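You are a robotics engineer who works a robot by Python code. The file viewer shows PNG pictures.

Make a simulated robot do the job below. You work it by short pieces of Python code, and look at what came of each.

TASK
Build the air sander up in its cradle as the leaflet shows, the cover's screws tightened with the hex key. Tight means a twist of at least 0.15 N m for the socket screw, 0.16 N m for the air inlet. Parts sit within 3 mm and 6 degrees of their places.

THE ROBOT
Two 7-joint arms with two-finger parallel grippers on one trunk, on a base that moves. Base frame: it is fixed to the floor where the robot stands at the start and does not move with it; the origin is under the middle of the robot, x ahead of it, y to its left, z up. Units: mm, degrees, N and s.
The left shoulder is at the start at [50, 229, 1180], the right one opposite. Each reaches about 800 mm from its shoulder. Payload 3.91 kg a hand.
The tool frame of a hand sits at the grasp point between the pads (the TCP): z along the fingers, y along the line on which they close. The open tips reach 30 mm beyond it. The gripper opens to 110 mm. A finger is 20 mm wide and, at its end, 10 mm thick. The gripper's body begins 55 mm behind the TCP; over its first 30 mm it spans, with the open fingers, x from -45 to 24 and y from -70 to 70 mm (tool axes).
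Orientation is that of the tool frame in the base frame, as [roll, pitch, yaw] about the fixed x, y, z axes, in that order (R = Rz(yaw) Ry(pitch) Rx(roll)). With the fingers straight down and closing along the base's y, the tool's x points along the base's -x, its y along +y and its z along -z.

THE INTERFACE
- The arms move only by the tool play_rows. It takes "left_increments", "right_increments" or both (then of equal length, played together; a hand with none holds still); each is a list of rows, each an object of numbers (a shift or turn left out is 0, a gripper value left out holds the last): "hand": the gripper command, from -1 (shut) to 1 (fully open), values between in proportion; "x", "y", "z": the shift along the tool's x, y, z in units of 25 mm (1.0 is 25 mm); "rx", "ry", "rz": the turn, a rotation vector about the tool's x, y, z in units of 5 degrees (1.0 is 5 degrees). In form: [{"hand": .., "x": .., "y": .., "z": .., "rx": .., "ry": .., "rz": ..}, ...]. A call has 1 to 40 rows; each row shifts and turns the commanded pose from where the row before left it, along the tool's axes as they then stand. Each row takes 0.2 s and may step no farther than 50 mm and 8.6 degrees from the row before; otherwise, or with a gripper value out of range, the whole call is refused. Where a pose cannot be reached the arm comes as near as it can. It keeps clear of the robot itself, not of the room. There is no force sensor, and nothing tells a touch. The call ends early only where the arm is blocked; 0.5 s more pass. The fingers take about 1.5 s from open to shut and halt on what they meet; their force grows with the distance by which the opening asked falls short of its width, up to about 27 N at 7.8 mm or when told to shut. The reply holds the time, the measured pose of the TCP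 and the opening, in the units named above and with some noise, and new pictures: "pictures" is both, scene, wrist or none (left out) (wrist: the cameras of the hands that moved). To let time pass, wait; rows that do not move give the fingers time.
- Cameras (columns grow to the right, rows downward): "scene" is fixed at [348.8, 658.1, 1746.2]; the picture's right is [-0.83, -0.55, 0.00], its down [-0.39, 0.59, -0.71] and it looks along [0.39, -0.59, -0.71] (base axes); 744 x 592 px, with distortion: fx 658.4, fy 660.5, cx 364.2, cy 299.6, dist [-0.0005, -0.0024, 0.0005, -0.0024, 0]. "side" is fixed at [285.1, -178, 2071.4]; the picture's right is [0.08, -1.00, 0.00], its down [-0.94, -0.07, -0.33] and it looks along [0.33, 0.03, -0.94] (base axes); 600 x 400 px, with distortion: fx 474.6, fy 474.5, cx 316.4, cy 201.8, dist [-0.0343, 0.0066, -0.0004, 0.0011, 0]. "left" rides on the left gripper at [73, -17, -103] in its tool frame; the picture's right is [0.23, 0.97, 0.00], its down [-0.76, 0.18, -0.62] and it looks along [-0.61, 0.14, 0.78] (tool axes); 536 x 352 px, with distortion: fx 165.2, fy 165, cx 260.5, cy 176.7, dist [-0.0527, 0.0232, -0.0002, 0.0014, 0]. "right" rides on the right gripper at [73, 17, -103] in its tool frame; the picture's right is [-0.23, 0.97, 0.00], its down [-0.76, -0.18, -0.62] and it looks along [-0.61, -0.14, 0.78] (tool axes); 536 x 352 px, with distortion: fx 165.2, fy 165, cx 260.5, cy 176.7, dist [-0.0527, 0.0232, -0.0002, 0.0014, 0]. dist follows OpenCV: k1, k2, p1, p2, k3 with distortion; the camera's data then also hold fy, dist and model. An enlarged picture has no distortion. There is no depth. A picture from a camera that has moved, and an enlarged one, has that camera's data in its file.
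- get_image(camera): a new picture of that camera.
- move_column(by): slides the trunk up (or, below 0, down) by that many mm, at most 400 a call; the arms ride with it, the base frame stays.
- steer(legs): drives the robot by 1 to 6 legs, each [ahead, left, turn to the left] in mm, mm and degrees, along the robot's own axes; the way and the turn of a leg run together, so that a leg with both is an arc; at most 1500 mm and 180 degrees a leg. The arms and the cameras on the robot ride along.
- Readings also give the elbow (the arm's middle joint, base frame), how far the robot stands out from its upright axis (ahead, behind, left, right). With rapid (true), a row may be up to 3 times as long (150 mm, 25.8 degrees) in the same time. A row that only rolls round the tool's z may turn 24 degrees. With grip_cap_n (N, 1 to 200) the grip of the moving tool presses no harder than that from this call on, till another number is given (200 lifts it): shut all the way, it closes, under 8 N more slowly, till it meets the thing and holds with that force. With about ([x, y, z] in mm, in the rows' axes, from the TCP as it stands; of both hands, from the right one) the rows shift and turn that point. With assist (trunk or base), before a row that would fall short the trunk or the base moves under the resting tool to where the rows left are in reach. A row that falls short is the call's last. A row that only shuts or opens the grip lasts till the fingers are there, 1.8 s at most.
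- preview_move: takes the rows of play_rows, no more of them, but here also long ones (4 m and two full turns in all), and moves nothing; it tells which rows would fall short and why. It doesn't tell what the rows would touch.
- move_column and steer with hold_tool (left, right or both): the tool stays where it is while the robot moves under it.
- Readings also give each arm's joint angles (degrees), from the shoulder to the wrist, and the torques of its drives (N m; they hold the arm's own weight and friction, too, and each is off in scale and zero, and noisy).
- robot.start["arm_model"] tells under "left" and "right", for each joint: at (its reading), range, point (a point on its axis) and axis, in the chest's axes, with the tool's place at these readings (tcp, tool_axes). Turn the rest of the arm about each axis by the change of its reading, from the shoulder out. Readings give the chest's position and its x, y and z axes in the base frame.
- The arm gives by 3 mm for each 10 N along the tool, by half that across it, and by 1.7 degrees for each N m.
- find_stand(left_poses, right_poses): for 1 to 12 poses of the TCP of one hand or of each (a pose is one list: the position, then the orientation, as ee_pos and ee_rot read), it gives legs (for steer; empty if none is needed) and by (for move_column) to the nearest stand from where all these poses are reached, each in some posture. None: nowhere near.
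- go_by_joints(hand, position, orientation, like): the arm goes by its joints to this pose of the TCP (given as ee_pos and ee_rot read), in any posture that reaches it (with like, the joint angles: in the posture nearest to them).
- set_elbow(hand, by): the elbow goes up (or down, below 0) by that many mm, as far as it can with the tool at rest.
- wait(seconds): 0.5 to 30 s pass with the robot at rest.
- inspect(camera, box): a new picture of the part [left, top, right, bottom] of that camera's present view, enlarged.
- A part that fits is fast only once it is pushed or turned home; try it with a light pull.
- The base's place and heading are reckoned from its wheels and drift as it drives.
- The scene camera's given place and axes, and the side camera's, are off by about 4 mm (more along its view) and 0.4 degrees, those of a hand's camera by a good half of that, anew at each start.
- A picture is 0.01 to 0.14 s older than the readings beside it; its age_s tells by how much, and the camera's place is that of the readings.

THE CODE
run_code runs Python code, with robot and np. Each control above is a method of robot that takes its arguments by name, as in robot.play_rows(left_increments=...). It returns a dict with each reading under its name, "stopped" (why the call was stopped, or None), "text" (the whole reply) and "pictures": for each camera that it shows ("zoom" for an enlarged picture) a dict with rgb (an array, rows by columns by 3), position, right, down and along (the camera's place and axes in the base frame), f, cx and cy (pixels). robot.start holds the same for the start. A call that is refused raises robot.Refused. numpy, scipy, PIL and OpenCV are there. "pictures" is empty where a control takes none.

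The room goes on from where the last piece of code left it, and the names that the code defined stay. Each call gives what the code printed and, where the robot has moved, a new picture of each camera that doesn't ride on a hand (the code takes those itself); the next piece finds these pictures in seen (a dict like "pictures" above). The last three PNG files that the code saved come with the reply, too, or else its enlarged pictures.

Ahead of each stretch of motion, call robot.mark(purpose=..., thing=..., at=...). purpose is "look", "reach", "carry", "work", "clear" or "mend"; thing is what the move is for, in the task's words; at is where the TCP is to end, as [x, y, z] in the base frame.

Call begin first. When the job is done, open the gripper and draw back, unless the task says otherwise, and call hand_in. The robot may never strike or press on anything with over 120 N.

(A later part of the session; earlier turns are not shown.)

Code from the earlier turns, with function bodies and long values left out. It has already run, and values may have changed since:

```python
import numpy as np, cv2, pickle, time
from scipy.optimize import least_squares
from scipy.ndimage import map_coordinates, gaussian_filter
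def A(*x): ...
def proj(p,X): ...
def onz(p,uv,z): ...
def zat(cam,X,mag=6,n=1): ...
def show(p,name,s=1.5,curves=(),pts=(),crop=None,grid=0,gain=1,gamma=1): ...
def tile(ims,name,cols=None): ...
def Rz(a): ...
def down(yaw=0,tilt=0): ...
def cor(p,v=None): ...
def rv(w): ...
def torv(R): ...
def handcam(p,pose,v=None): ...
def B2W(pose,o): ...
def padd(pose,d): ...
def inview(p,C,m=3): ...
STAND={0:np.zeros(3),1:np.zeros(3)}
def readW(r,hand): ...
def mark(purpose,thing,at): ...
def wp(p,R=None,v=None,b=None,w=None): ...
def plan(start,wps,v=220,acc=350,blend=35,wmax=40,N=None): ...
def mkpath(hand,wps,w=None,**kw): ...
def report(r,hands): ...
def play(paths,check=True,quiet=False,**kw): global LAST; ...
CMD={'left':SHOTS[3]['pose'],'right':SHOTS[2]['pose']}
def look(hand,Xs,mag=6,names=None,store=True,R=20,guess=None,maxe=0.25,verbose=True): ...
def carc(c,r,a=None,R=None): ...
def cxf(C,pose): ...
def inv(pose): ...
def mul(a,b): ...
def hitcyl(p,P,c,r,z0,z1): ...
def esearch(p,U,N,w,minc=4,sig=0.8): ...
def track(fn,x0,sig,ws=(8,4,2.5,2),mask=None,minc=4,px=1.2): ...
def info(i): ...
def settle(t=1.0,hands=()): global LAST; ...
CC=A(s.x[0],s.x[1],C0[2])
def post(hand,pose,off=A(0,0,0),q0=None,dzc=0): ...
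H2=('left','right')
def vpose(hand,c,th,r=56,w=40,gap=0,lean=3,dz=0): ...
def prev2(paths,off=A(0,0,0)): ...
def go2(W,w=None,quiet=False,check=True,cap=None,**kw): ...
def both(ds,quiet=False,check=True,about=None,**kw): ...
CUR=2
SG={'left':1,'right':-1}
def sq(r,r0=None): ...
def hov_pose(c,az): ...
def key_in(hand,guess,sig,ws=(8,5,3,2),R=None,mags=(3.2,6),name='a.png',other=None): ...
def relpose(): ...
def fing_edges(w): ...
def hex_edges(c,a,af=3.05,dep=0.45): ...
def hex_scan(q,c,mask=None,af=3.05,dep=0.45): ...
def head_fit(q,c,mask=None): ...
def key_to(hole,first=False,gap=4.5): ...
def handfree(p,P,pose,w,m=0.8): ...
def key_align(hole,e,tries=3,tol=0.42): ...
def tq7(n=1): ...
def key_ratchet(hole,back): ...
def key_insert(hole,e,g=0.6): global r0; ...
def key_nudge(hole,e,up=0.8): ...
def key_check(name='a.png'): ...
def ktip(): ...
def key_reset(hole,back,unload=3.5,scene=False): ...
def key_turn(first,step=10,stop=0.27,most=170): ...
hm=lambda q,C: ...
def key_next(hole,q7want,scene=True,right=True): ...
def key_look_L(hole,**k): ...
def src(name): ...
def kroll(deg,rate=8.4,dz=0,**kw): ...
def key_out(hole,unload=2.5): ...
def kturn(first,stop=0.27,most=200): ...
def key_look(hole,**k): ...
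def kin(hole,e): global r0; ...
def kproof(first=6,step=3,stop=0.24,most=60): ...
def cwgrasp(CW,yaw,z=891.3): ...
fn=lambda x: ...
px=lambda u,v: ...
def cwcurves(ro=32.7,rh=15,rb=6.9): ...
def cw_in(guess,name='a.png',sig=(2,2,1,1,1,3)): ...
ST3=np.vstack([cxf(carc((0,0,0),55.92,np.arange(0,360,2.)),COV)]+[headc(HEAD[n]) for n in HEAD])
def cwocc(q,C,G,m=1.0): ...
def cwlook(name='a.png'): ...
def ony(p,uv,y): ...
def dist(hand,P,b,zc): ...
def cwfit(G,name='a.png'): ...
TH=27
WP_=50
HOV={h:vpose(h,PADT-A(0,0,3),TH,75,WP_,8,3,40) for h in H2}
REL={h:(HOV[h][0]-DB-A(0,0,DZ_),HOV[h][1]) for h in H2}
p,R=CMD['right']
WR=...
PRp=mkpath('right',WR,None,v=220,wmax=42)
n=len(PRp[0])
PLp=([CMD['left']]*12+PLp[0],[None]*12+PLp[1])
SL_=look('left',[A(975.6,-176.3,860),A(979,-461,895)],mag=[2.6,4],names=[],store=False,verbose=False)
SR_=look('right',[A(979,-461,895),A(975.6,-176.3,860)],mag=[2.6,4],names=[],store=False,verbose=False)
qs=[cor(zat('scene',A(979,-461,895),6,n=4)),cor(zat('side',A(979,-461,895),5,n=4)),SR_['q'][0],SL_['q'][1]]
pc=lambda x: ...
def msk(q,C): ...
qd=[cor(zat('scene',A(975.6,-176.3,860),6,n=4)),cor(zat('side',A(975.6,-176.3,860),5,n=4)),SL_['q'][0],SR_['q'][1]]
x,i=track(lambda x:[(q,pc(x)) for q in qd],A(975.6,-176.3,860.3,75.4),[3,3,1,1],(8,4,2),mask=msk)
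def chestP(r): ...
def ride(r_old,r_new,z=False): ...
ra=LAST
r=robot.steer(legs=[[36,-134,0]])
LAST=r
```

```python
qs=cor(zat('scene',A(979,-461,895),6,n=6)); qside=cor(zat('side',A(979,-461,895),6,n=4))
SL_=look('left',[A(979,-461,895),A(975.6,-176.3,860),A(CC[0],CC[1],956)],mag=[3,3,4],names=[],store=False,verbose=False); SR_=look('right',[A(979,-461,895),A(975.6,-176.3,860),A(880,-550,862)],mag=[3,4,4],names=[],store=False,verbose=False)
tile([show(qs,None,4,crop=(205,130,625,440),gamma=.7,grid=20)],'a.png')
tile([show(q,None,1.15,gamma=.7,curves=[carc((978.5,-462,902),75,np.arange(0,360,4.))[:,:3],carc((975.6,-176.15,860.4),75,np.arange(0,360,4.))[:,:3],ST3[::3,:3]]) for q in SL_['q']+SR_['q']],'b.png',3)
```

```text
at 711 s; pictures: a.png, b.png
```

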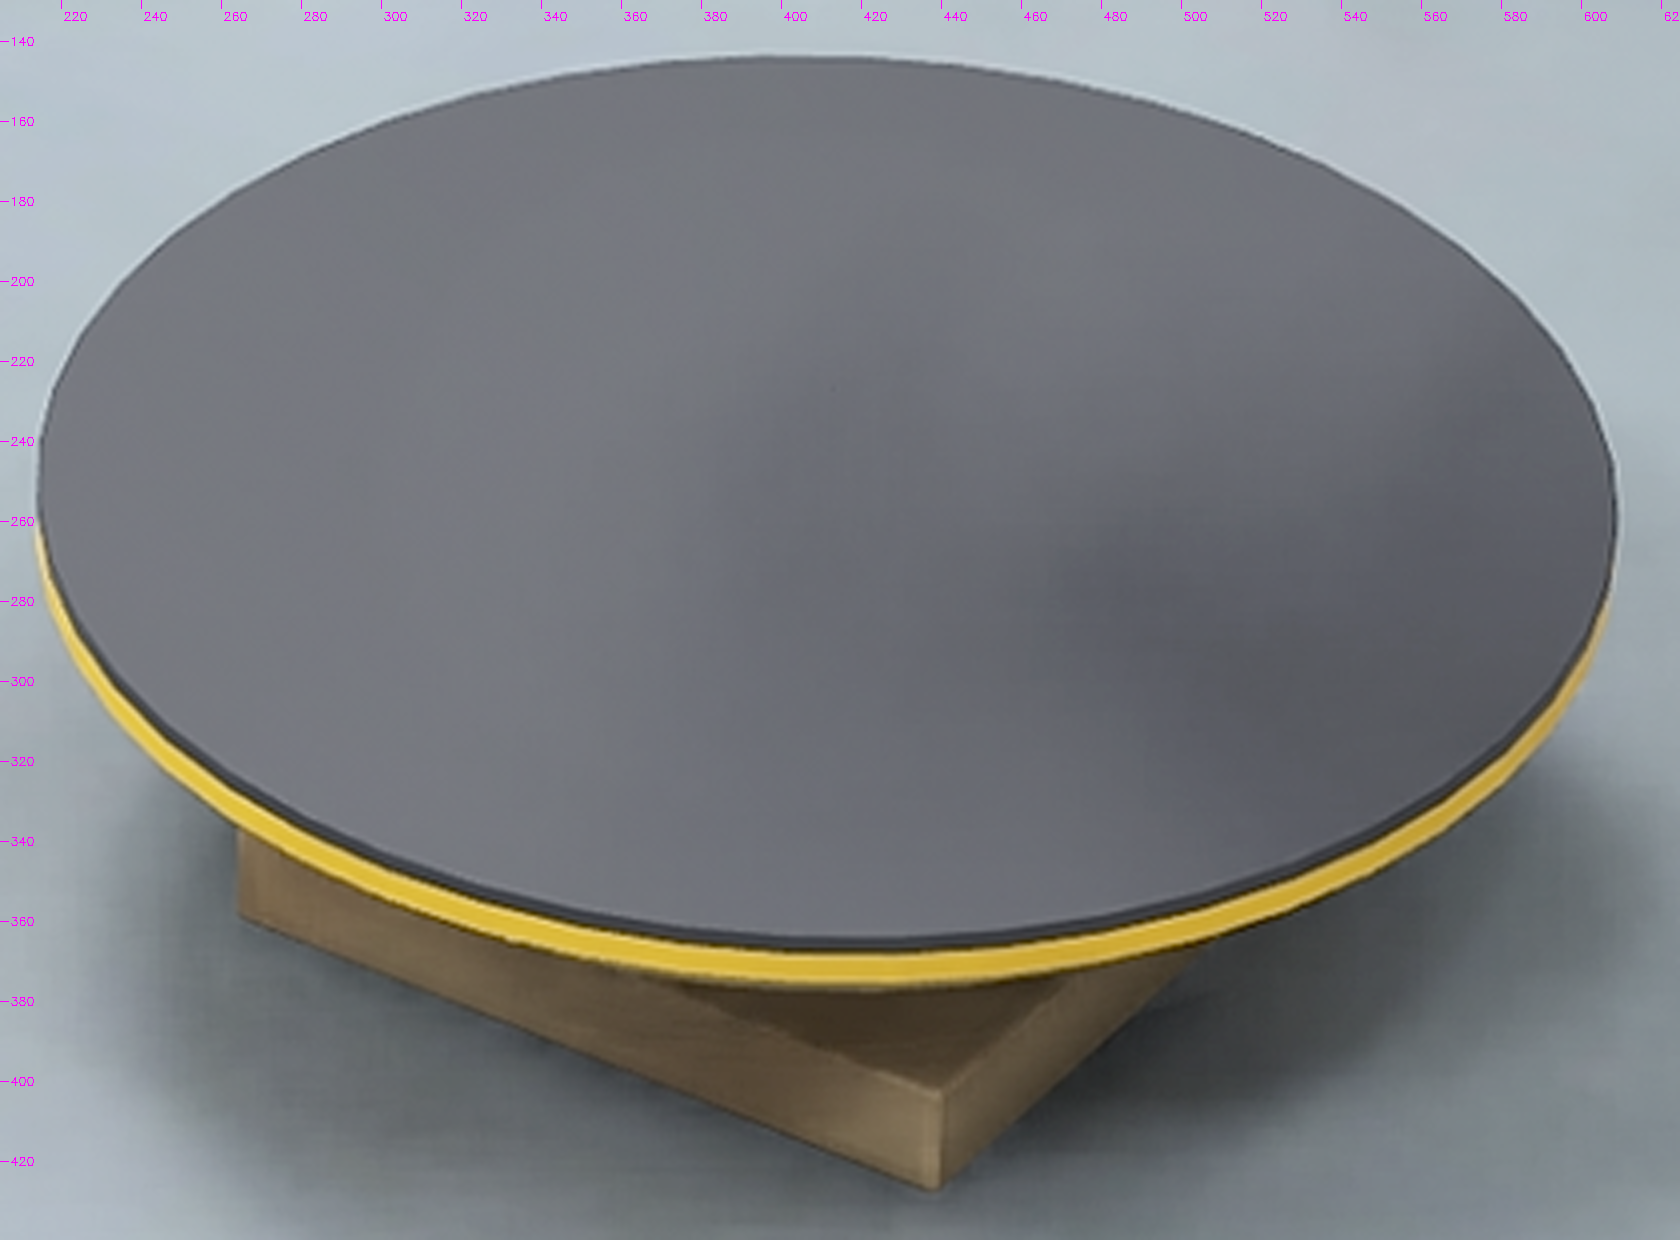

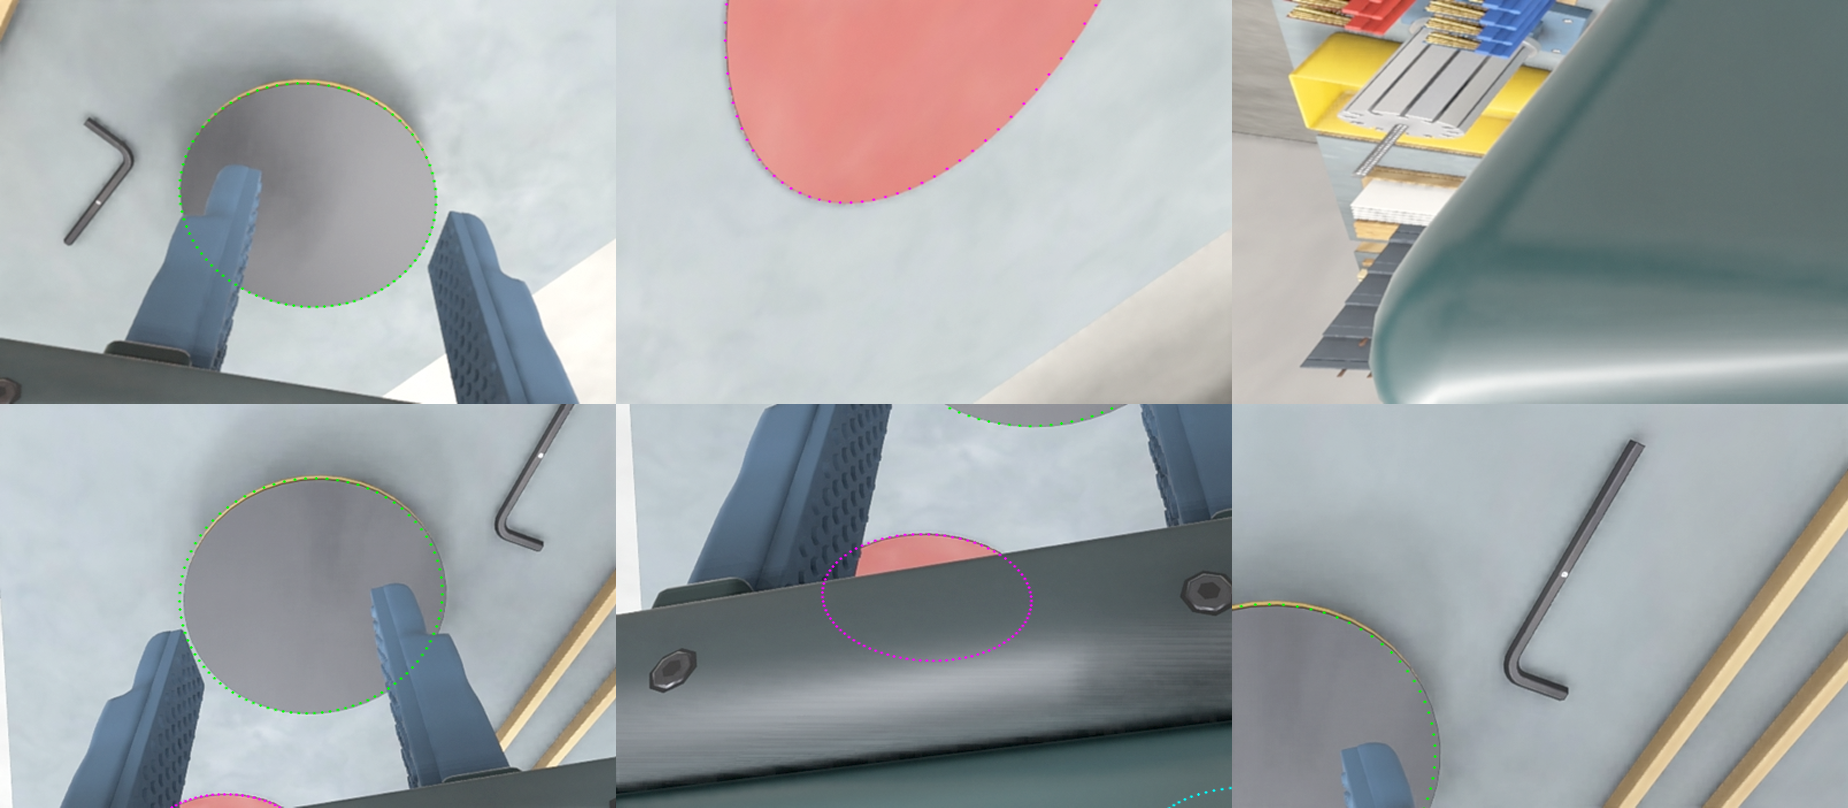

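```python
def rimsel(q,G,r=75,step=2.5):
    """top edge where the side is hidden, the yellow band's edges where it shows"""
    a=np.arange(0,360,step); T=carc((0,0,0),r,a); W=cxf(T,G); n=(T[:,:3]/r)@G[1].T; v=q['position']-W[:,:3]; v/=np.linalg.norm(v,axis=1)[:,None]; f=(n*v).sum(1)
    return T[f<0.0],T[f>0.3]
def padc(sel,h1=2.0,h2=6.0,r=75):
    a,b=sel; s=A(r/75,r/75,1,1,1,1); return np.vstack([a*s,b*s-A(0,0,h1,0,0,0),b*s-A(0,0,h2,0,0,0)])
PADW=(A(978.5,-462,902),np.eye(3)); qq=[qs,qside]; sels=[rimsel(q,PADW) for q in qq]
hp={h:readW(LAST,h) for h in H2}
sels=[tuple(t[np.all([handfree(q,cxf(t,PADW),hp[h],50.3,3) for h in H2],0)] for t in s) for q,s in zip(qq,sels)]
fn=lambda x:[(q,cxf(padc(s,x[4],x[5],x[3]),(x[:3],np.eye(3)))) for q,s in zip(qq,sels)]
x,i=track(fn,A(978.5,-462,902,75,2,6),[1,1,1,.5,.5,.5],(3,2,2)); print(x,info(i)); PADW=(x[:3],np.eye(3)); PADP=x[3:]
print('block',[onz(qs,(205+(u+.5)/4-.5,130+(v+.5)/4-.5),859.3) for u,v in[(938,1192),(238,915)]],onz(qs,(205+938/4,130+1092/4),871.3))
ra=LAST; r=robot.move_column(by=-118); LAST=r; print(r['stopped'],r['chest position']); ride(ra,r,z=True); report(r,H2)
```

```text
[ 978.87 -461.92  901.58   74.93    1.7     4.9 ] {'n': 260, 'good': 259, 'med': 0.14, 'sd': array([0.09, 0.11, 0.14, 0.08, 0.18, 0.18])}
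block [array([ 939.9 , -421.34,  859.3 ]), array([1019.34, -423.13,  859.3 ])] [ 939.74 -420.16  871.3 ]
None [386.5, -302.1, 1153.6]
 left t=712.9 cmd [ 934.55 -377.62  967.14] read-cmd [ 2.41 -0.9  -0.84  0.31 -0.18  0.23] w=50.3 q=[99, -9, -109, 48, 111, -78, -8] tq=[14.82, 0.34, 3.28, -1.98, 0.02, 0.1, 0.04]
 right t=712.9 cmd [1016.08 -538.35  967.14] read-cmd [ 0.14  0.95 -1.34  0.05 -0.09  0.71] w=50.3 q=[92, 24, -95, 46, -83, 88, 84] tq=[19.9, -1.46, 3.5, -1.29, 0.13, 0.19, -0.1]
at 713 s; pictures: scene, side
```

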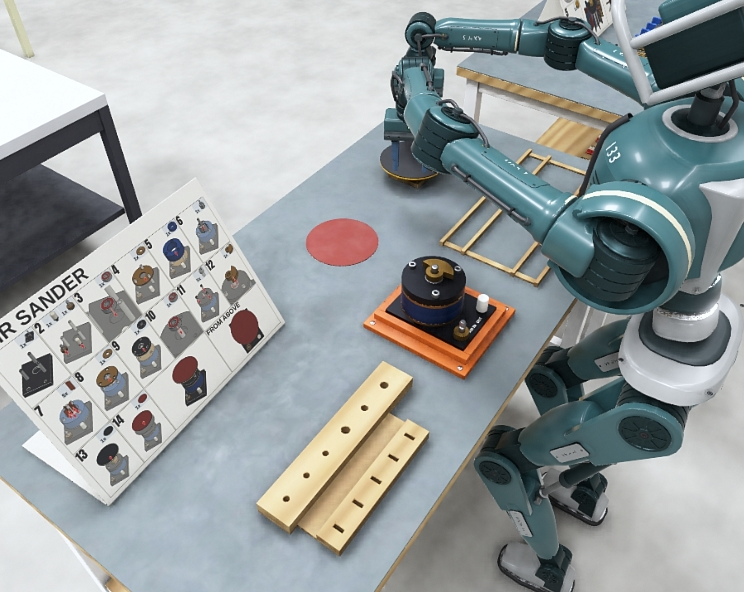

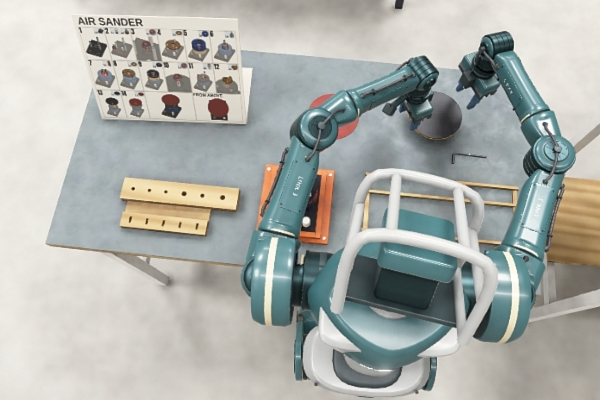

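```python
CMD['left']=(A(936.56,-376.46,965.44),CMD['left'][1]); CMD['right']=(A(1018.1,-537.17,965.44),CMD['right'][1])
def padlook(G,static=None,free=False,name='a.png',ws=(10,5,3,2),kind='pad',extra=None,fixed=()):
    """both hands against the round part; free: the part's pose is fitted, too (then static things or the readings hold the frame)"""
    S={}; items=[]
    for h in H2:
        P=readW(LAST,h); Xs=[G[0]+(P[0]-G[0])*A(.62,.62,0)]+([A(CC[0],CC[1],900)+(P[0]-G[0])*A(1.0,1.0,0)] if static is not None else [])
        S[h]=look(h,Xs,mag=[2.3,2.0][:len(Xs)],names=[],store=False,verbose=False)
    fr=lambda q,C:inview(q,C[:,:3])&np.all([handfree(q,C,S[g]['pose'],LAST[g+'_width'],2) for g in H2],0)
    def curves(q):
        s=rimsel(q,G,75); s=tuple(t[fr(q,cxf(t,G))] for t in s)
        return padc(s,1.7,4.9) if kind=='pad' else np.vstack([s[0],s[1]-A(0,0,DT,0,0,0)])
    def stat(q):
        if static is None: return np.zeros((0,6))
        return static[fr(q,static)&~hitcyl(q,static,G[0],77,G[0][2]-8,G[0][2])&~hitcyl(q,static,CC,57,891,957)]
    for k,h in enumerate(H2):
        for p in S[h]['ps']:
            q=handcam(p,S[h]['pose']); items.append((k,p,curves(q),stat(q)))
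    FP=[cor(zat(c,G[0],5,n=3)) for c in fixed]; FC=[(q,curves(q)) for q in FP]
    def fn(x):
        Gx=padd(G,np.r_[x[:5],0]); return [(handcam(p,padd(S[H2[k]]['pose'],x[5+6*k:11+6*k])),np.vstack([cxf(a,Gx),b])) for k,p,a,b in items]+[(q,cxf(a,Gx)) for q,a in FC]
    sg=([3,3,2,1,1] if free else [.05,.05,.05,.02,.02])+[2,2,1.2,.12,.12,.2]*2
    x,i=track(fn,np.zeros(17),sg,ws); Gx=padd(G,np.r_[x[:5],0]); PP={h:padd(S[h]['pose'],x[5+6*k:11+6*k]) for k,h in enumerate(H2)}
    print(kind,Gx[0],'tilt',torv(Gx[1])[:2],'hands seen-read',x[5:8],x[11:14],{k:v for k,v in info(i).items() if k!='sd'},i['sd'][:5])
    for h in H2:
        w=LAST[h+'_width']; T=np.array([Gx[1].T@(PP[h][0]+PP[h][1]@A(-10,s*w/2,30)-Gx[0]) for s in(-1,1)]); print('  ',h,'tip corners: gap',np.hypot(T[:,0],T[:,1])-75,'z',T[:,2],'w',w,'seen-cmd',PP[h][0]-CMD[h][0])
    if name:
        F=fn(x); tile([show(q,None,1.7 if q['cam'] in H2 else 1.2,curves=[C[:,:3]] if len(C) else [],gamma=.75) for q,C in F],name,2)
    return Gx,PP
G,PP=padlook(PADW)
```

```text
pad [ 978.86 -461.92  901.58] tilt [ 0. -0.] hands seen-read [ 0.53  0.46 -0.13] [ 1.34 -0.28 -0.13] {'n': 71, 'good': 70, 'med': 0.12} [0.05 0.05 0.05 0.02 0.02]
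   left tip corners: gap [10.77 11.75] z [34.87 35.07] w 50.3 seen-cmd [ 0.85 -1.15  0.59]
   right tip corners: gap [1.45 2.16] z [34.35 34.3 ] w 50.3 seen-cmd [-1.35  0.17 -0.09]
at 713 s; pictures: a.png
```

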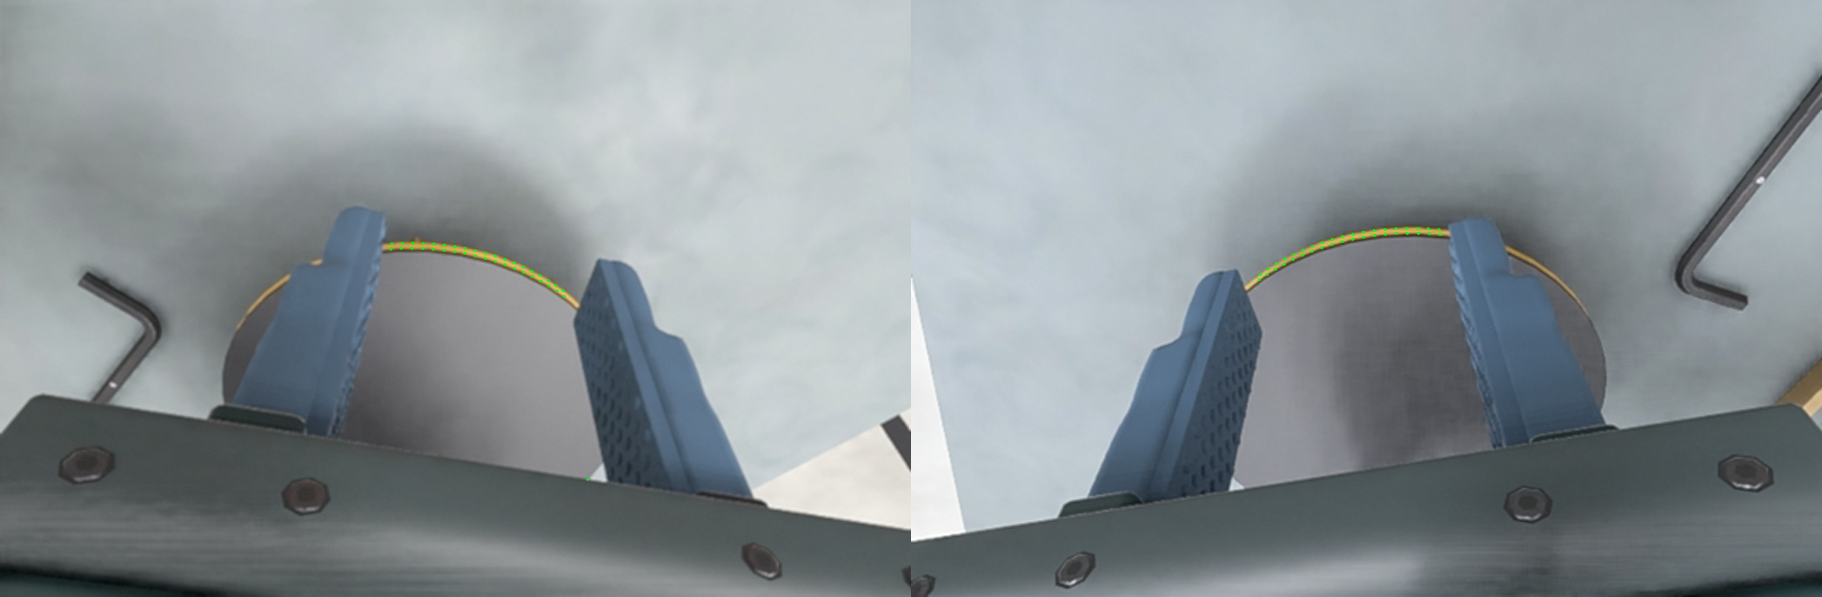

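```python
def rimsel(q,G,r=75,step=2.0):
    a=np.arange(0,360,step); T=carc((0,0,0),r,a); W=cxf(T,G); n=(T[:,:3]/r)@G[1].T; v=q['position']-W[:,:3]; v/=np.linalg.norm(v,axis=1)[:,None]; f=(n*v).sum(1)
    return T[f<0.0],T[f>0.0],T[f>0.3]
def padc(sel,h1=1.7,h2=4.9,r=75):
    a,b,c=sel; return np.vstack([a,b-A(0,0,h2,0,0,0),c-A(0,0,h1,0,0,0)])
G,PP=padlook(PADW,name=None,ws=(5,3,2))
UX=Rz(TH+90)@A(1,0,0); print(UX,SG)
TG={h:vpose(h,PADW[0]-A(0,0,2.5),TH,75,WP_,4,3,-6.5) for h in H2}
OFF={h:PP[h][0]-CMD[h][0] for h in H2}
CR={h:rv(-0.8*torv(PP[h][1]@CMD[h][1].T)*A(1,1,0.5))@TG[h][1] for h in H2}
W={h:[wp(TG[h][0]-OFF[h]+A(0,0,24),CR[h],b=6),wp(TG[h][0]-OFF[h],CR[h],v=35)] for h in H2}
go2(W,v=60,quiet=True); settle(0.6,H2)
G,PP=padlook(PADW)
```

```text
pad [ 978.86 -461.92  901.58] tilt [0. 0.] hands seen-read [0.58 0.6  0.06] [ 1.28 -0.32 -0.11] {'n': 92, 'good': 92, 'med': 0.11} [0.05 0.05 0.05 0.02 0.02]
   left tip corners: gap [10.84 11.88] z [35.06 35.26] w 50.3 seen-cmd [ 0.9  -1.01  0.78]
   right tip corners: gap [1.43 2.19] z [34.37 34.31] w 50.3 seen-cmd [-1.41  0.13 -0.07]
[-0.45  0.89  0.  ] {'left': 1, 'right': -1}
 left t=715.4 cmd [ 938.87 -384.19  918.24] read-cmd [-1.06 -2.92  0.56  0.55 -0.26  0.22] w=50.3 q=[93, -12, -110, 44, 108, -75, -10] tq=[15.73, 0.09, 3.15, -1.32, 0.03, 0.04, 0.07]
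 right t=715.4 cmd [1019.37 -538.78  919.09] read-cmd [-2.33 -1.61 -0.29  0.03 -0.15  0.86] w=50.3 q=[88, 23, -96, 44, -84, 84, 82] tq=[20.9, -0.71, 3.19, -1.66, 0.15, 0.3, -0.14]
pad [ 978.86 -461.92  901.58] tilt [ 0. -0.] hands seen-read [-0.42  1.74 -0.35] [ 1.38 -1.72 -0.46] {'n': 71, 'good': 40, 'med': 0.66} [0.05 0.05 0.05 0.02 0.02]
   left tip corners: gap [5.05 4.57] z [-13.47 -13.26] w 50.3 seen-cmd [-0.55 -0.52 -0.55]
   right tip corners: gap [5.24 6.26] z [-12.83 -12.93] w 50.3 seen-cmd [-1.13 -2.18 -0.96]
at 715 s; pictures: scene, side, a.png
```

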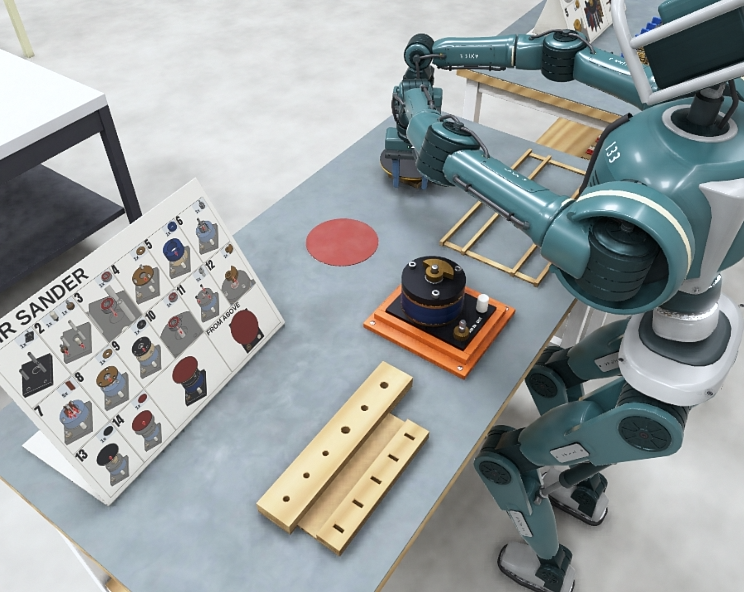

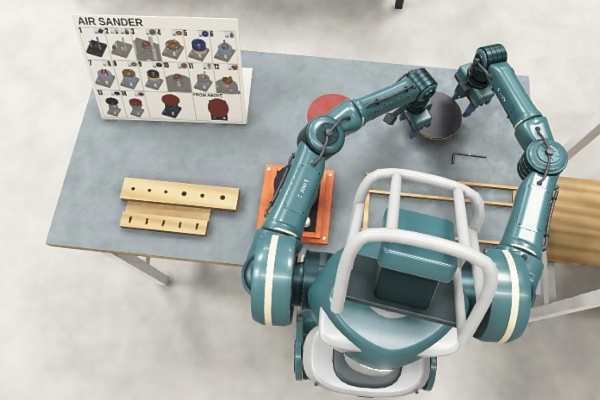

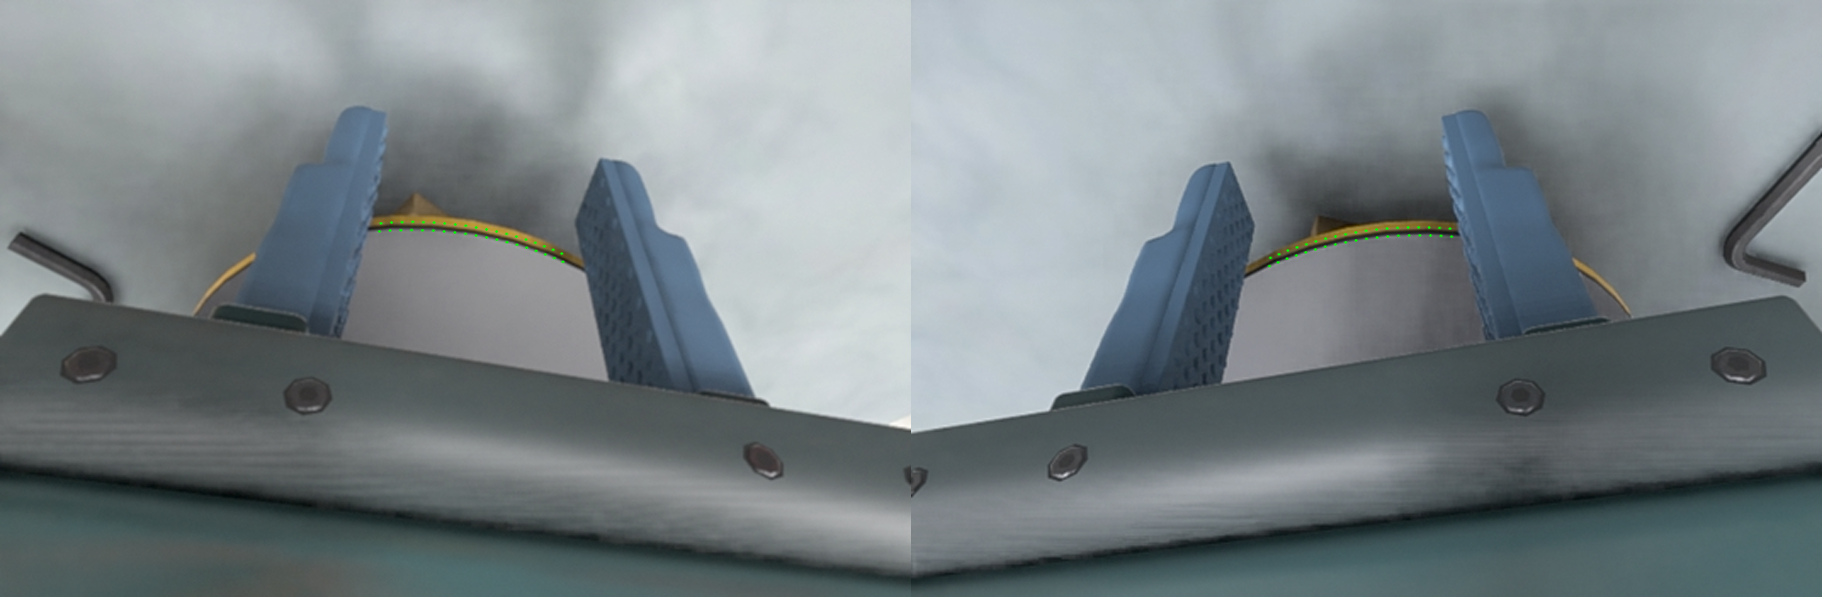

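```python
def yband(q,G,span=9):
    """image points of the middle of the pad's yellow band, with the rim angles they belong to"""
    a=np.arange(0,360,1.5); T=carc((0,0,-3.3),75,a); W=cxf(T,G); n=(T[:,:3]*A(1,1,0)/75)@G[1].T; v=q['position']-W[:,:3]; v/=np.linalg.norm(v,axis=1)[:,None]
    k=((n*v).sum(1)>0.12)&inview(q,W[:,:3],3); im=gaussian_filter(q['rgb'].astype(np.float32),(.6,.6,0)); Y=(im[...,0]+im[...,1])/2-im[...,2]; Bl=im[...,2]-im[...,0]
    out=[]
    for t,w in zip(T[k],W[k]):
        U=proj(q,w[:3])[0]; tg=proj(q,w[:3]+.1*w[3:])[0]-U; tg/=np.linalg.norm(tg); N=A(tg[1],-tg[0]); d=(proj(q,w[:3]-G[1][:,2]*3.2)[0]-U)@N; N=N*np.sign(d); d=abs(d)
        sc=q['f']/np.linalg.norm(w[:3]-q['position']); s=np.arange(-span*sc*.6,span*sc*.6,.2); P=U+s[:,None]*N
        y=map_coordinates(Y,[P[:,1],P[:,0]],order=1,mode='nearest'); j=y.argmax()
        if y[j]<45: continue
        th=y[j]*.5; lo=hi=j
        while lo>0 and y[lo]>th: lo-=1
        while hi<len(s)-1 and y[hi]>th: hi+=1
        if lo==0 or hi==len(s)-1 or not 0.6*d-.5<s[hi]-s[lo]<1.35*d+1.6: continue
        e=P[[max(0,lo-8),min(len(s)-1,hi+8)]]
        if map_coordinates(Bl,[e[:,1],e[:,0]],order=1,mode='nearest').max()>26: continue
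        out.append((t,U+N*(s[lo]+s[hi])/2,N))
    return [np.array(c) for c in zip(*out)] if out else None
def padlook(G,static=None,free=False,name='a.png',fixed=(),sx=None):
    S={}; items=[]
    for h in H2:
        P=readW(LAST,h); S[h]=look(h,[G[0]+(P[0]-G[0])*A(.62,.62,0)]+([sx[h]] if sx else []),mag=[2.3,2.2],names=[],store=False,verbose=False)
    FP=[cor(zat(c,G[0],5,n=3)) for c in fixed]
    fr=lambda q,C:inview(q,C[:,:3])&np.all([handfree(q,C,S[g]['pose'],LAST[g+'_width'],2) for g in H2],0)
    views=[(k,p) for k,h in enumerate(H2) for p in S[h]['ps']]+[(None,q) for q in FP]
    cam=lambda k,p,x: p if k is None else handcam(p,padd(S[H2[k]]['pose'],x[5+6*k:11+6*k]))
    sg=np.array(([3,3,2,1,1] if free else [.05,.05,.05,.02,.02])+[2,2,1.2,.12,.12,.2]*2); x=np.zeros(17)
    for it,w in enumerate((10,5,3,2)):
        Gx=padd(G,np.r_[x[:5],0]); D=[]
        for k,p in views:
            q=cam(k,p,x); yb=yband(q,Gx,span=14 if it==0 else 9); ed=[]
            top=rimsel(q,Gx)[0]; top=top[fr(q,cxf(top,Gx))]
            st=np.zeros((0,6)) if static is None else static[fr(q,static)&~hitcyl(q,static,Gx[0],77,Gx[0][2]-8,Gx[0][2])&~hitcyl(q,static,CC,57,891,957)]
            for C,Wc in ((top,cxf(top,Gx) if len(top) else top),(st,st)):
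                if len(C)==0: ed.append(None); continue
                U=proj(q,Wc[:,:3]); T=proj(q,Wc[:,:3]+.05*Wc[:,3:])-U; T/=np.linalg.norm(T,axis=1)[:,None]; N=np.stack([T[:,1],-T[:,0]],1); s=esearch(q,U,N,w); g=~np.isnan(s)
                ed.append((C[g],(U+N*s[:,None])[g],N[g]) if g.any() else None)
            D.append((k,p,[yb,ed[0]],ed[1]))
        def res(x):
            Gx=padd(G,np.r_[x[:5],0]); o=[]
            for k,p,ms,st in D:
                q=cam(k,p,x)
                for m in ms:
                    if m is not None: o.append(((proj(q,cxf(m[0],Gx)[:,:3])-m[1])*m[2]).sum(1))
                if st is not None: o.append(((proj(q,st[0][:,:3])-st[1])*st[2]).sum(1))
            return np.r_[np.concatenate(o)/1.2,x/sg]
        s=least_squares(res,x,loss='cauchy',f_scale=max(.7,w/3)); x=s.x
    Gx=padd(G,np.r_[x[:5],0]); PP={h:padd(S[h]['pose'],x[5+6*k:11+6*k]) for k,h in enumerate(H2)}; r=s.fun[:-17]*1.2
    print('pad',Gx[0],'tilt',torv(Gx[1])[:2],'hands seen-read',x[5:8],x[11:14],'n',[[0 if m is None else len(m[0]) for m in d[2]+[d[3]]] for d in D],'med %.2f good %.2f'%(np.median(abs(r)),(abs(r)<1).mean()))
    for h in H2:
        w=LAST[h+'_width']; T=np.array([Gx[1].T@(PP[h][0]+PP[h][1]@A(-10,s_*w/2,20)-Gx[0]) for s_ in(-1,1)]); print('  ',h,'finger edges: gap',np.hypot(T[:,0],T[:,1])-75,'tips z',T[:,2]-10,'w',w,'seen-cmd',PP[h][0]-CMD[h][0])
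    if name:
        ims=[]
        for k,p,ms,st in D:
            q=cam(k,p,x); cs=[cxf(m[0],Gx)[:,:3] for m in ms if m is not None]+([st[0][:,:3]] if st is not None else []); ims.append(show(q,None,1.7 if k is not None else 1.2,curves=cs,gamma=.75))
        tile(ims,name,2)
    return Gx,PP
G,PP=padlook(PADW)
```

```text
pad [ 978.86 -461.92  901.58] tilt [-0. -0.] hands seen-read [1.02 0.98 0.1 ] [ 1.59  0.09 -0.09] n [[33, 0, 0], [32, 0, 0]] med 0.09 good 1.00
   left finger edges: gap [3.96 4.06] tips z [-13.02 -12.82] w 50.3 seen-cmd [ 0.9  -1.28 -0.1 ]
   right finger edges: gap [4.6 5. ] tips z [-12.47 -12.58] w 50.3 seen-cmd [-0.91 -0.36 -0.59]
at 715 s; pictures: a.png
```

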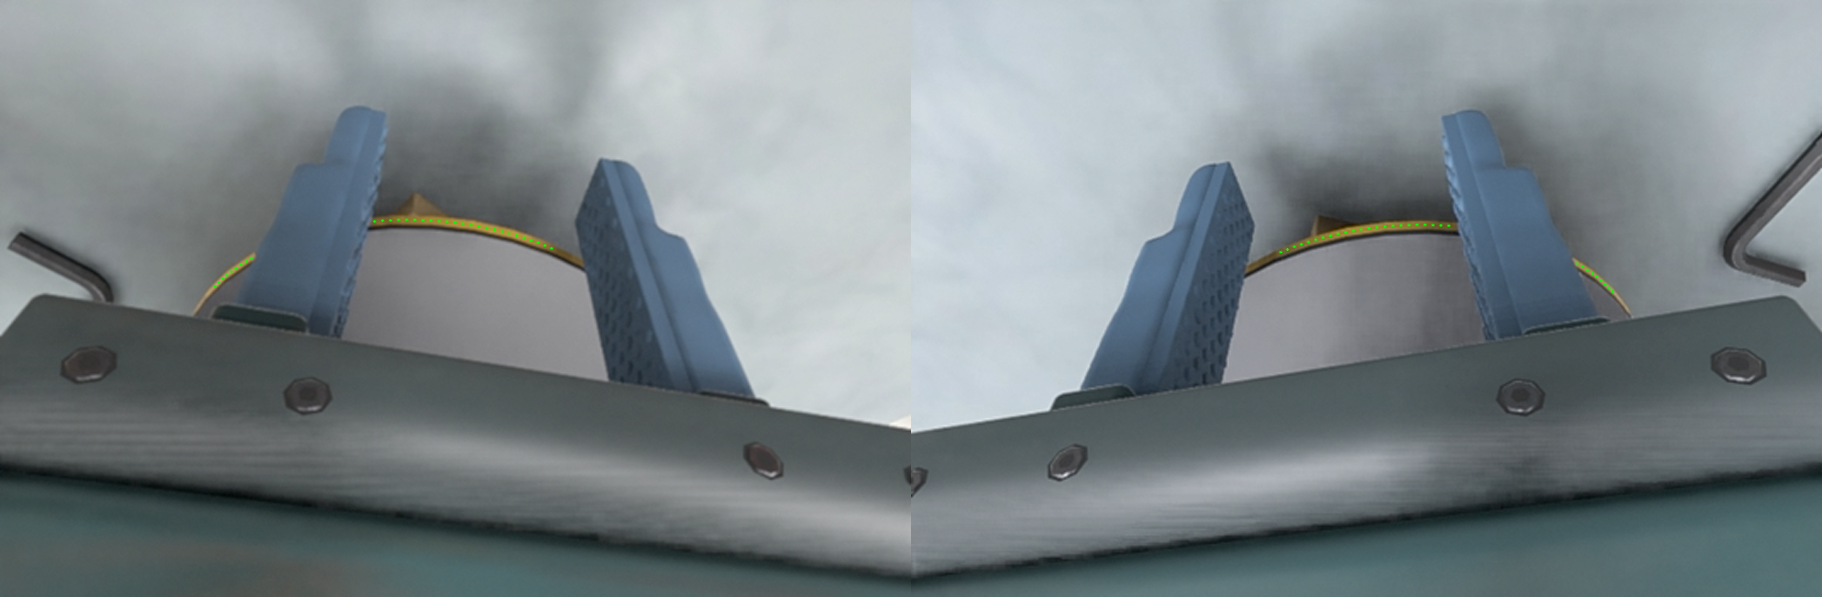

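```python
R0=LAST
go2({'left':[wp(CMD['left'][0]-UX*(4.25+7.0),CMD['left'][1])],'right':[wp(CMD['right'][0]+UX*(5.1+7.0),CMD['right'][1])]},v=9,quiet=True); r=settle(0.6,H2); sq(r)
G,PP=padlook(PADW,free=True,fixed=('scene','side'))
```

```text
left t=717.8 cmd [ 943.98 -394.22  918.24] read-cmd [-1.34  1.53 -0.14  1.31  0.45 -0.2 ] w=50.8 q=[92, -15, -110, 38, 108, -78, -12] tq=[17.01, -3.84, 5.25, -2.27, 0.34, 3.67, 0.32]
 right t=717.8 cmd [1013.88 -527.99  919.09] read-cmd [ 0.24 -7.21  0.11 -0.77 -0.78  0.15] w=50.5 q=[88, 24, -96, 47, -84, 84, 85] tq=[17.94, -10.27, 4.4, 1.89, 2.97, 1.27, -0.27]
left F [-11.31  15.44   3.11] along 18.9 wrist 16.8 w 50.8 | right F [ 10.07 -12.48   1.  ] along 15.7 wrist 13.8 w 50.5
pad [ 978.65 -462.42  901.89] tilt [-0.06 -0.24] hands seen-read [ 0.53  1.55 -0.04] [ 1.35  0.48 -0.05] n [[34, 0, 0], [28, 0, 0], [57, 7, 0], [60, 49, 0]] med 0.15 good 0.98
   left finger edges: gap [-0.83 -0.64] tips z [-13.01 -13.17] w 50.8 seen-cmd [-1.23  3.72  0.04]
   right finger edges: gap [-0.6  -0.62] tips z [-12.6  -12.68] w 50.5 seen-cmd [ 1.17 -6.42 -0.  ]
at 718 s; pictures: scene, side, a.png
```

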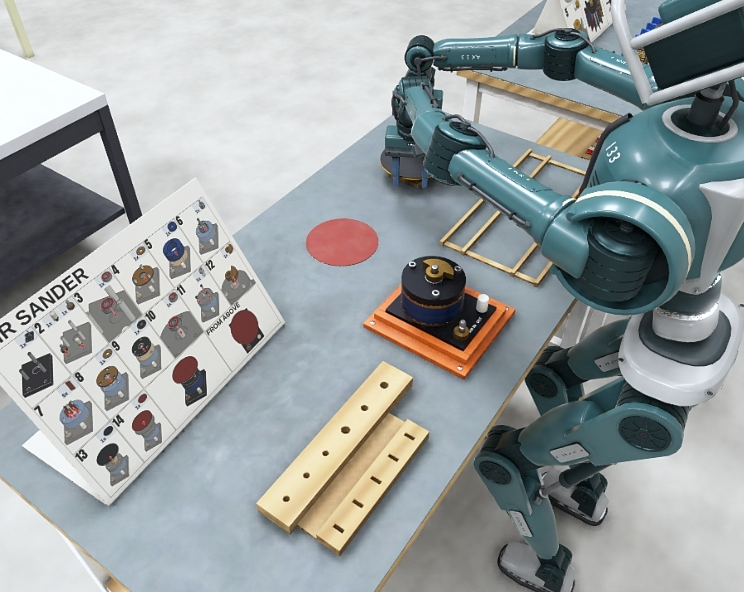

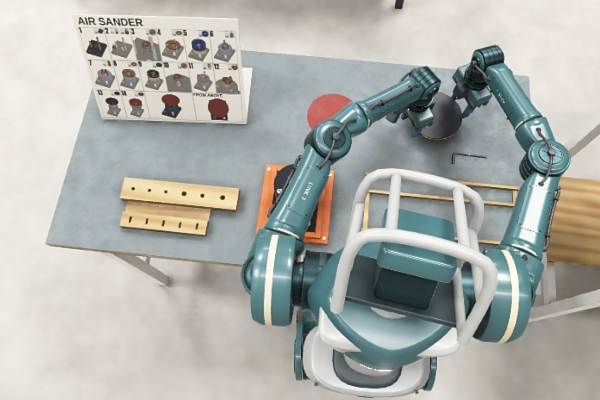

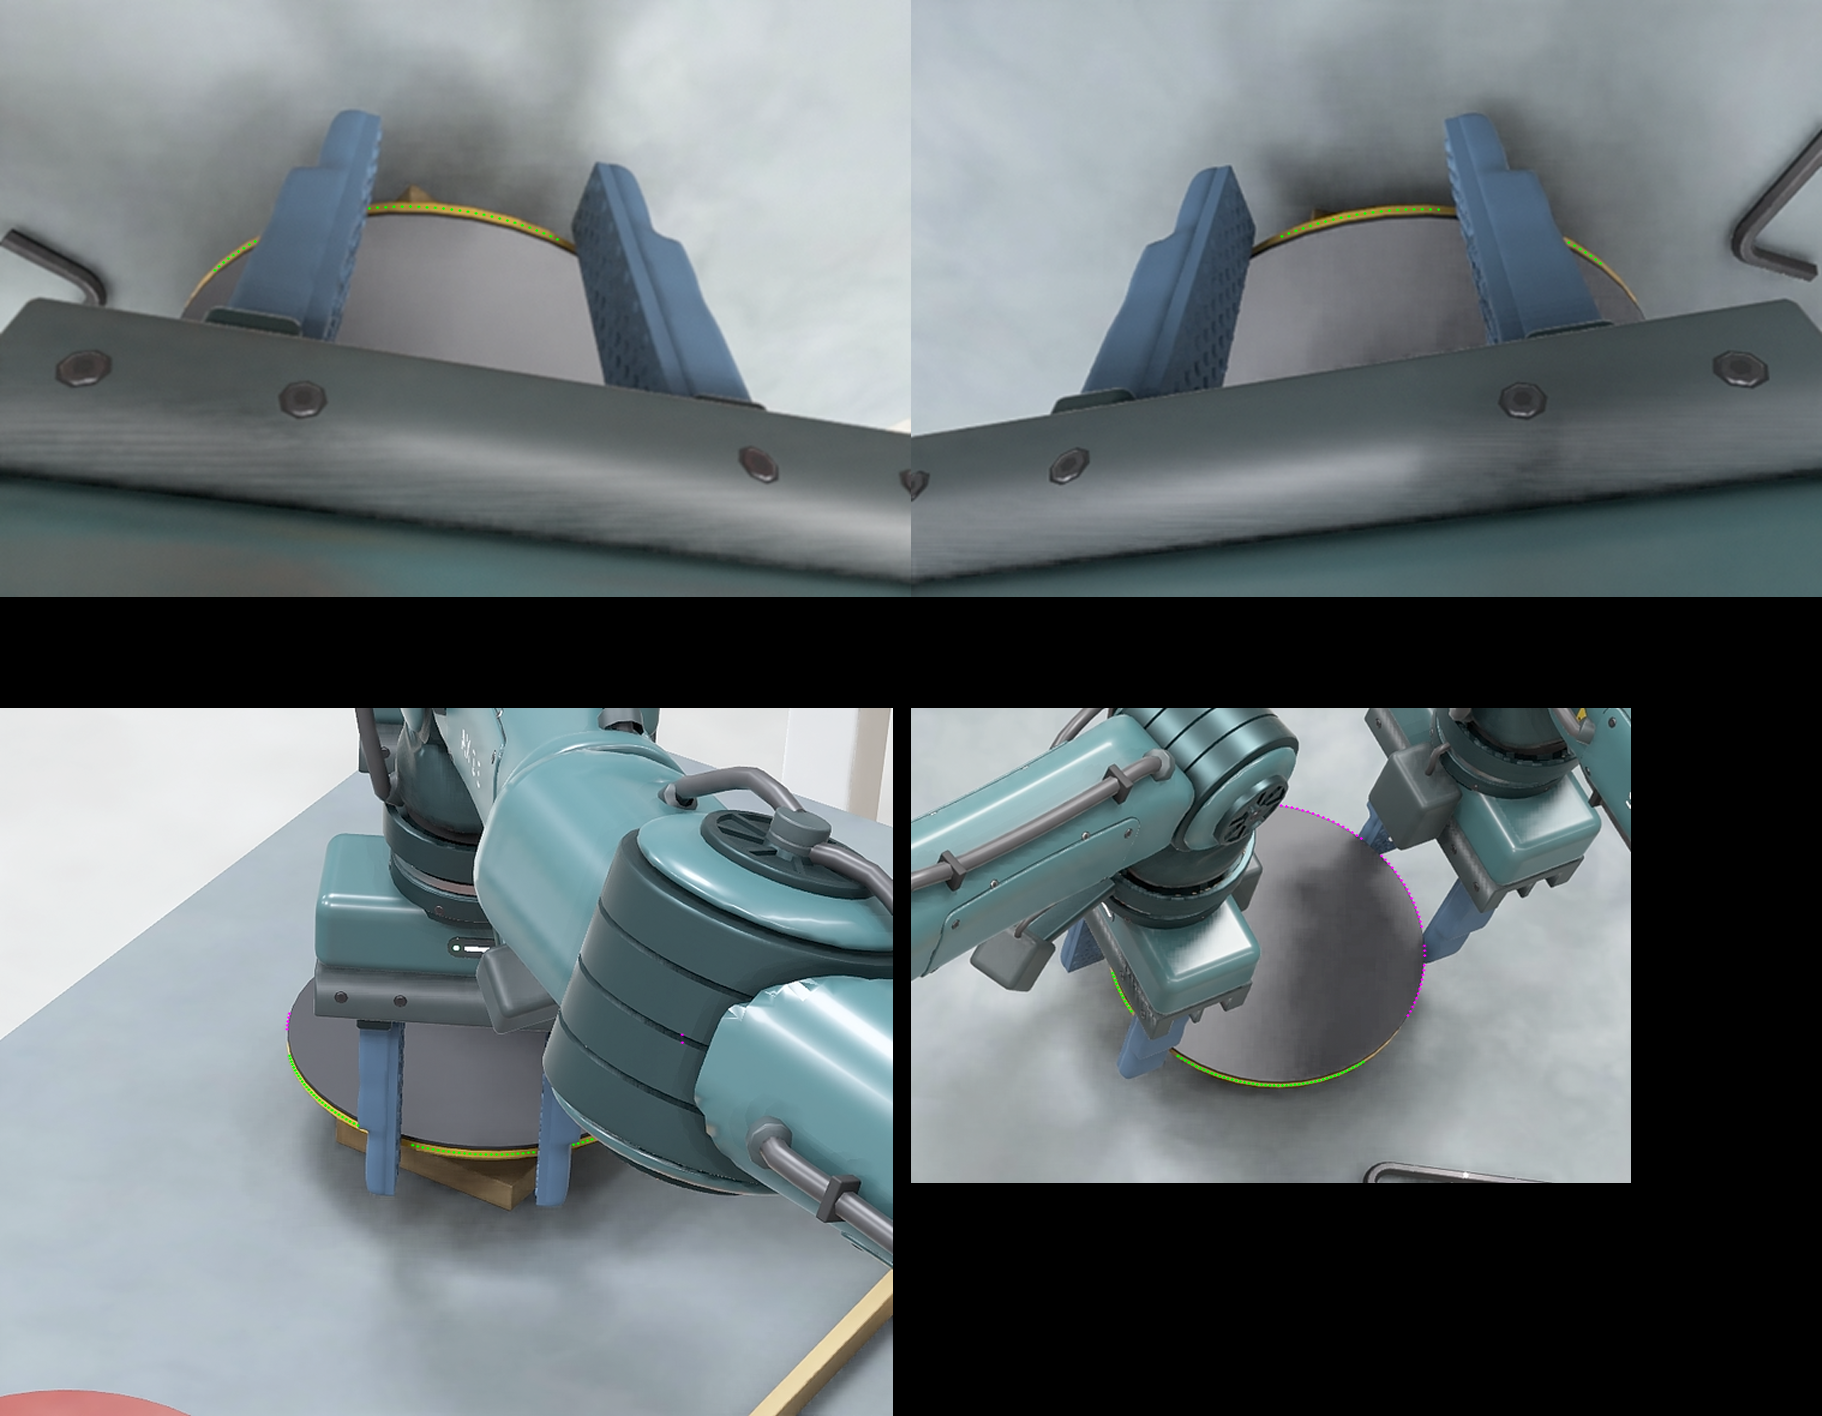

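```python
mark('carry','pad',A(CC[0],CC[1],1015))
both([wp(A(0,0,36))],v=30,acc=80,quiet=True); r=settle(0.5,H2); sq(r)
G,PP=padlook((G[0]+A(0,0,36),G[1]),free=True,fixed=('scene','side'))
def carry_paths(G,target,dth,via=None,**kw):
    o=G[0]; d=target-o
    ds=[wp(d*A(.35,.25,.85),Rz(dth*.3),b=60),wp(d*A(.85,.75,1.1),Rz(dth*.8),b=60),wp(d,Rz(dth))] if via is None else via
    P,_=plan((np.zeros(3),np.eye(3)),ds,**kw); return {h:[(o+R@(CMD[h][0]-o)+d,R@CMD[h][1]) for d,R in P] for h in H2}
for dth in (-20,-10,0,10):
    Pp=carry_paths(G,A(CC[0],CC[1],1030),dth,v=120,acc=150); print(dth,len(Pp['left']),prev2(Pp)[:300],[post(h,Pp[h][-1]) for h in H2])
```

```text
left t=720.1 cmd [ 943.98 -394.22  954.24] read-cmd [-0.64  1.73 -1.34  1.31  0.45 -0.3 ] w=51.2 q=[96, -14, -108, 39, 108, -81, -12] tq=[17.9, -1.84, 5.29, -2.68, 0.13, 3.32, 0.39]
 right t=720.1 cmd [1013.88 -527.99  955.09] read-cmd [ 0.44 -7.31  0.01 -0.91 -0.74  0.06] w=50.5 q=[91, 25, -95, 48, -84, 87, 86] tq=[18.3, -11.66, 5.2, 2.22, 3.43, 1.26, -0.31]
left F [-10.94  13.11   0.01] along 16.6 wrist 15.1 w 51.2 | right F [ 10.99 -14.71   0.24] along 18.1 wrist 15.8 w 50.5
pad [ 978.77 -462.81  936.64] tilt [-0.47 -0.73] hands seen-read [0.2  0.43 0.  ] [ 1.14 -0.08  0.06] n [[13, 0, 0], [21, 0, 0], [47, 8, 0], [48, 49, 0]] med 0.20 good 1.00
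   left finger edges: gap [-0.93 -1.02] tips z [-12.91 -13.3 ] w 51.2 seen-cmd [-1.09  2.94 -1.94]
   right finger edges: gap [-0.6  -0.44] tips z [-12.18 -11.95] w 50.5 seen-cmd [ 1.01 -7.05  0.04]
-20 24 every row is in reach [[103, 76, -85, 131, 105, -98, -27], [122, -7, -105, 89, -56, 71, 171]]
-10 24 every row is in reach [[104, 78, -86, 134, 106, -98, -15], [101, -6, -86, 86, -79, 91, 166]]
0 24 every row is in reach [[105, 78, -86, 137, 107, -97, -3], [101, -7, -86, 82, -78, 91, 154]]
10 24 every row is in reach [[105, 78, -85, 140, 107, -97, 10], [101, -9, -86, 77, -78, 92, 141]]
at 720 s; pictures: scene, side, a.png
```

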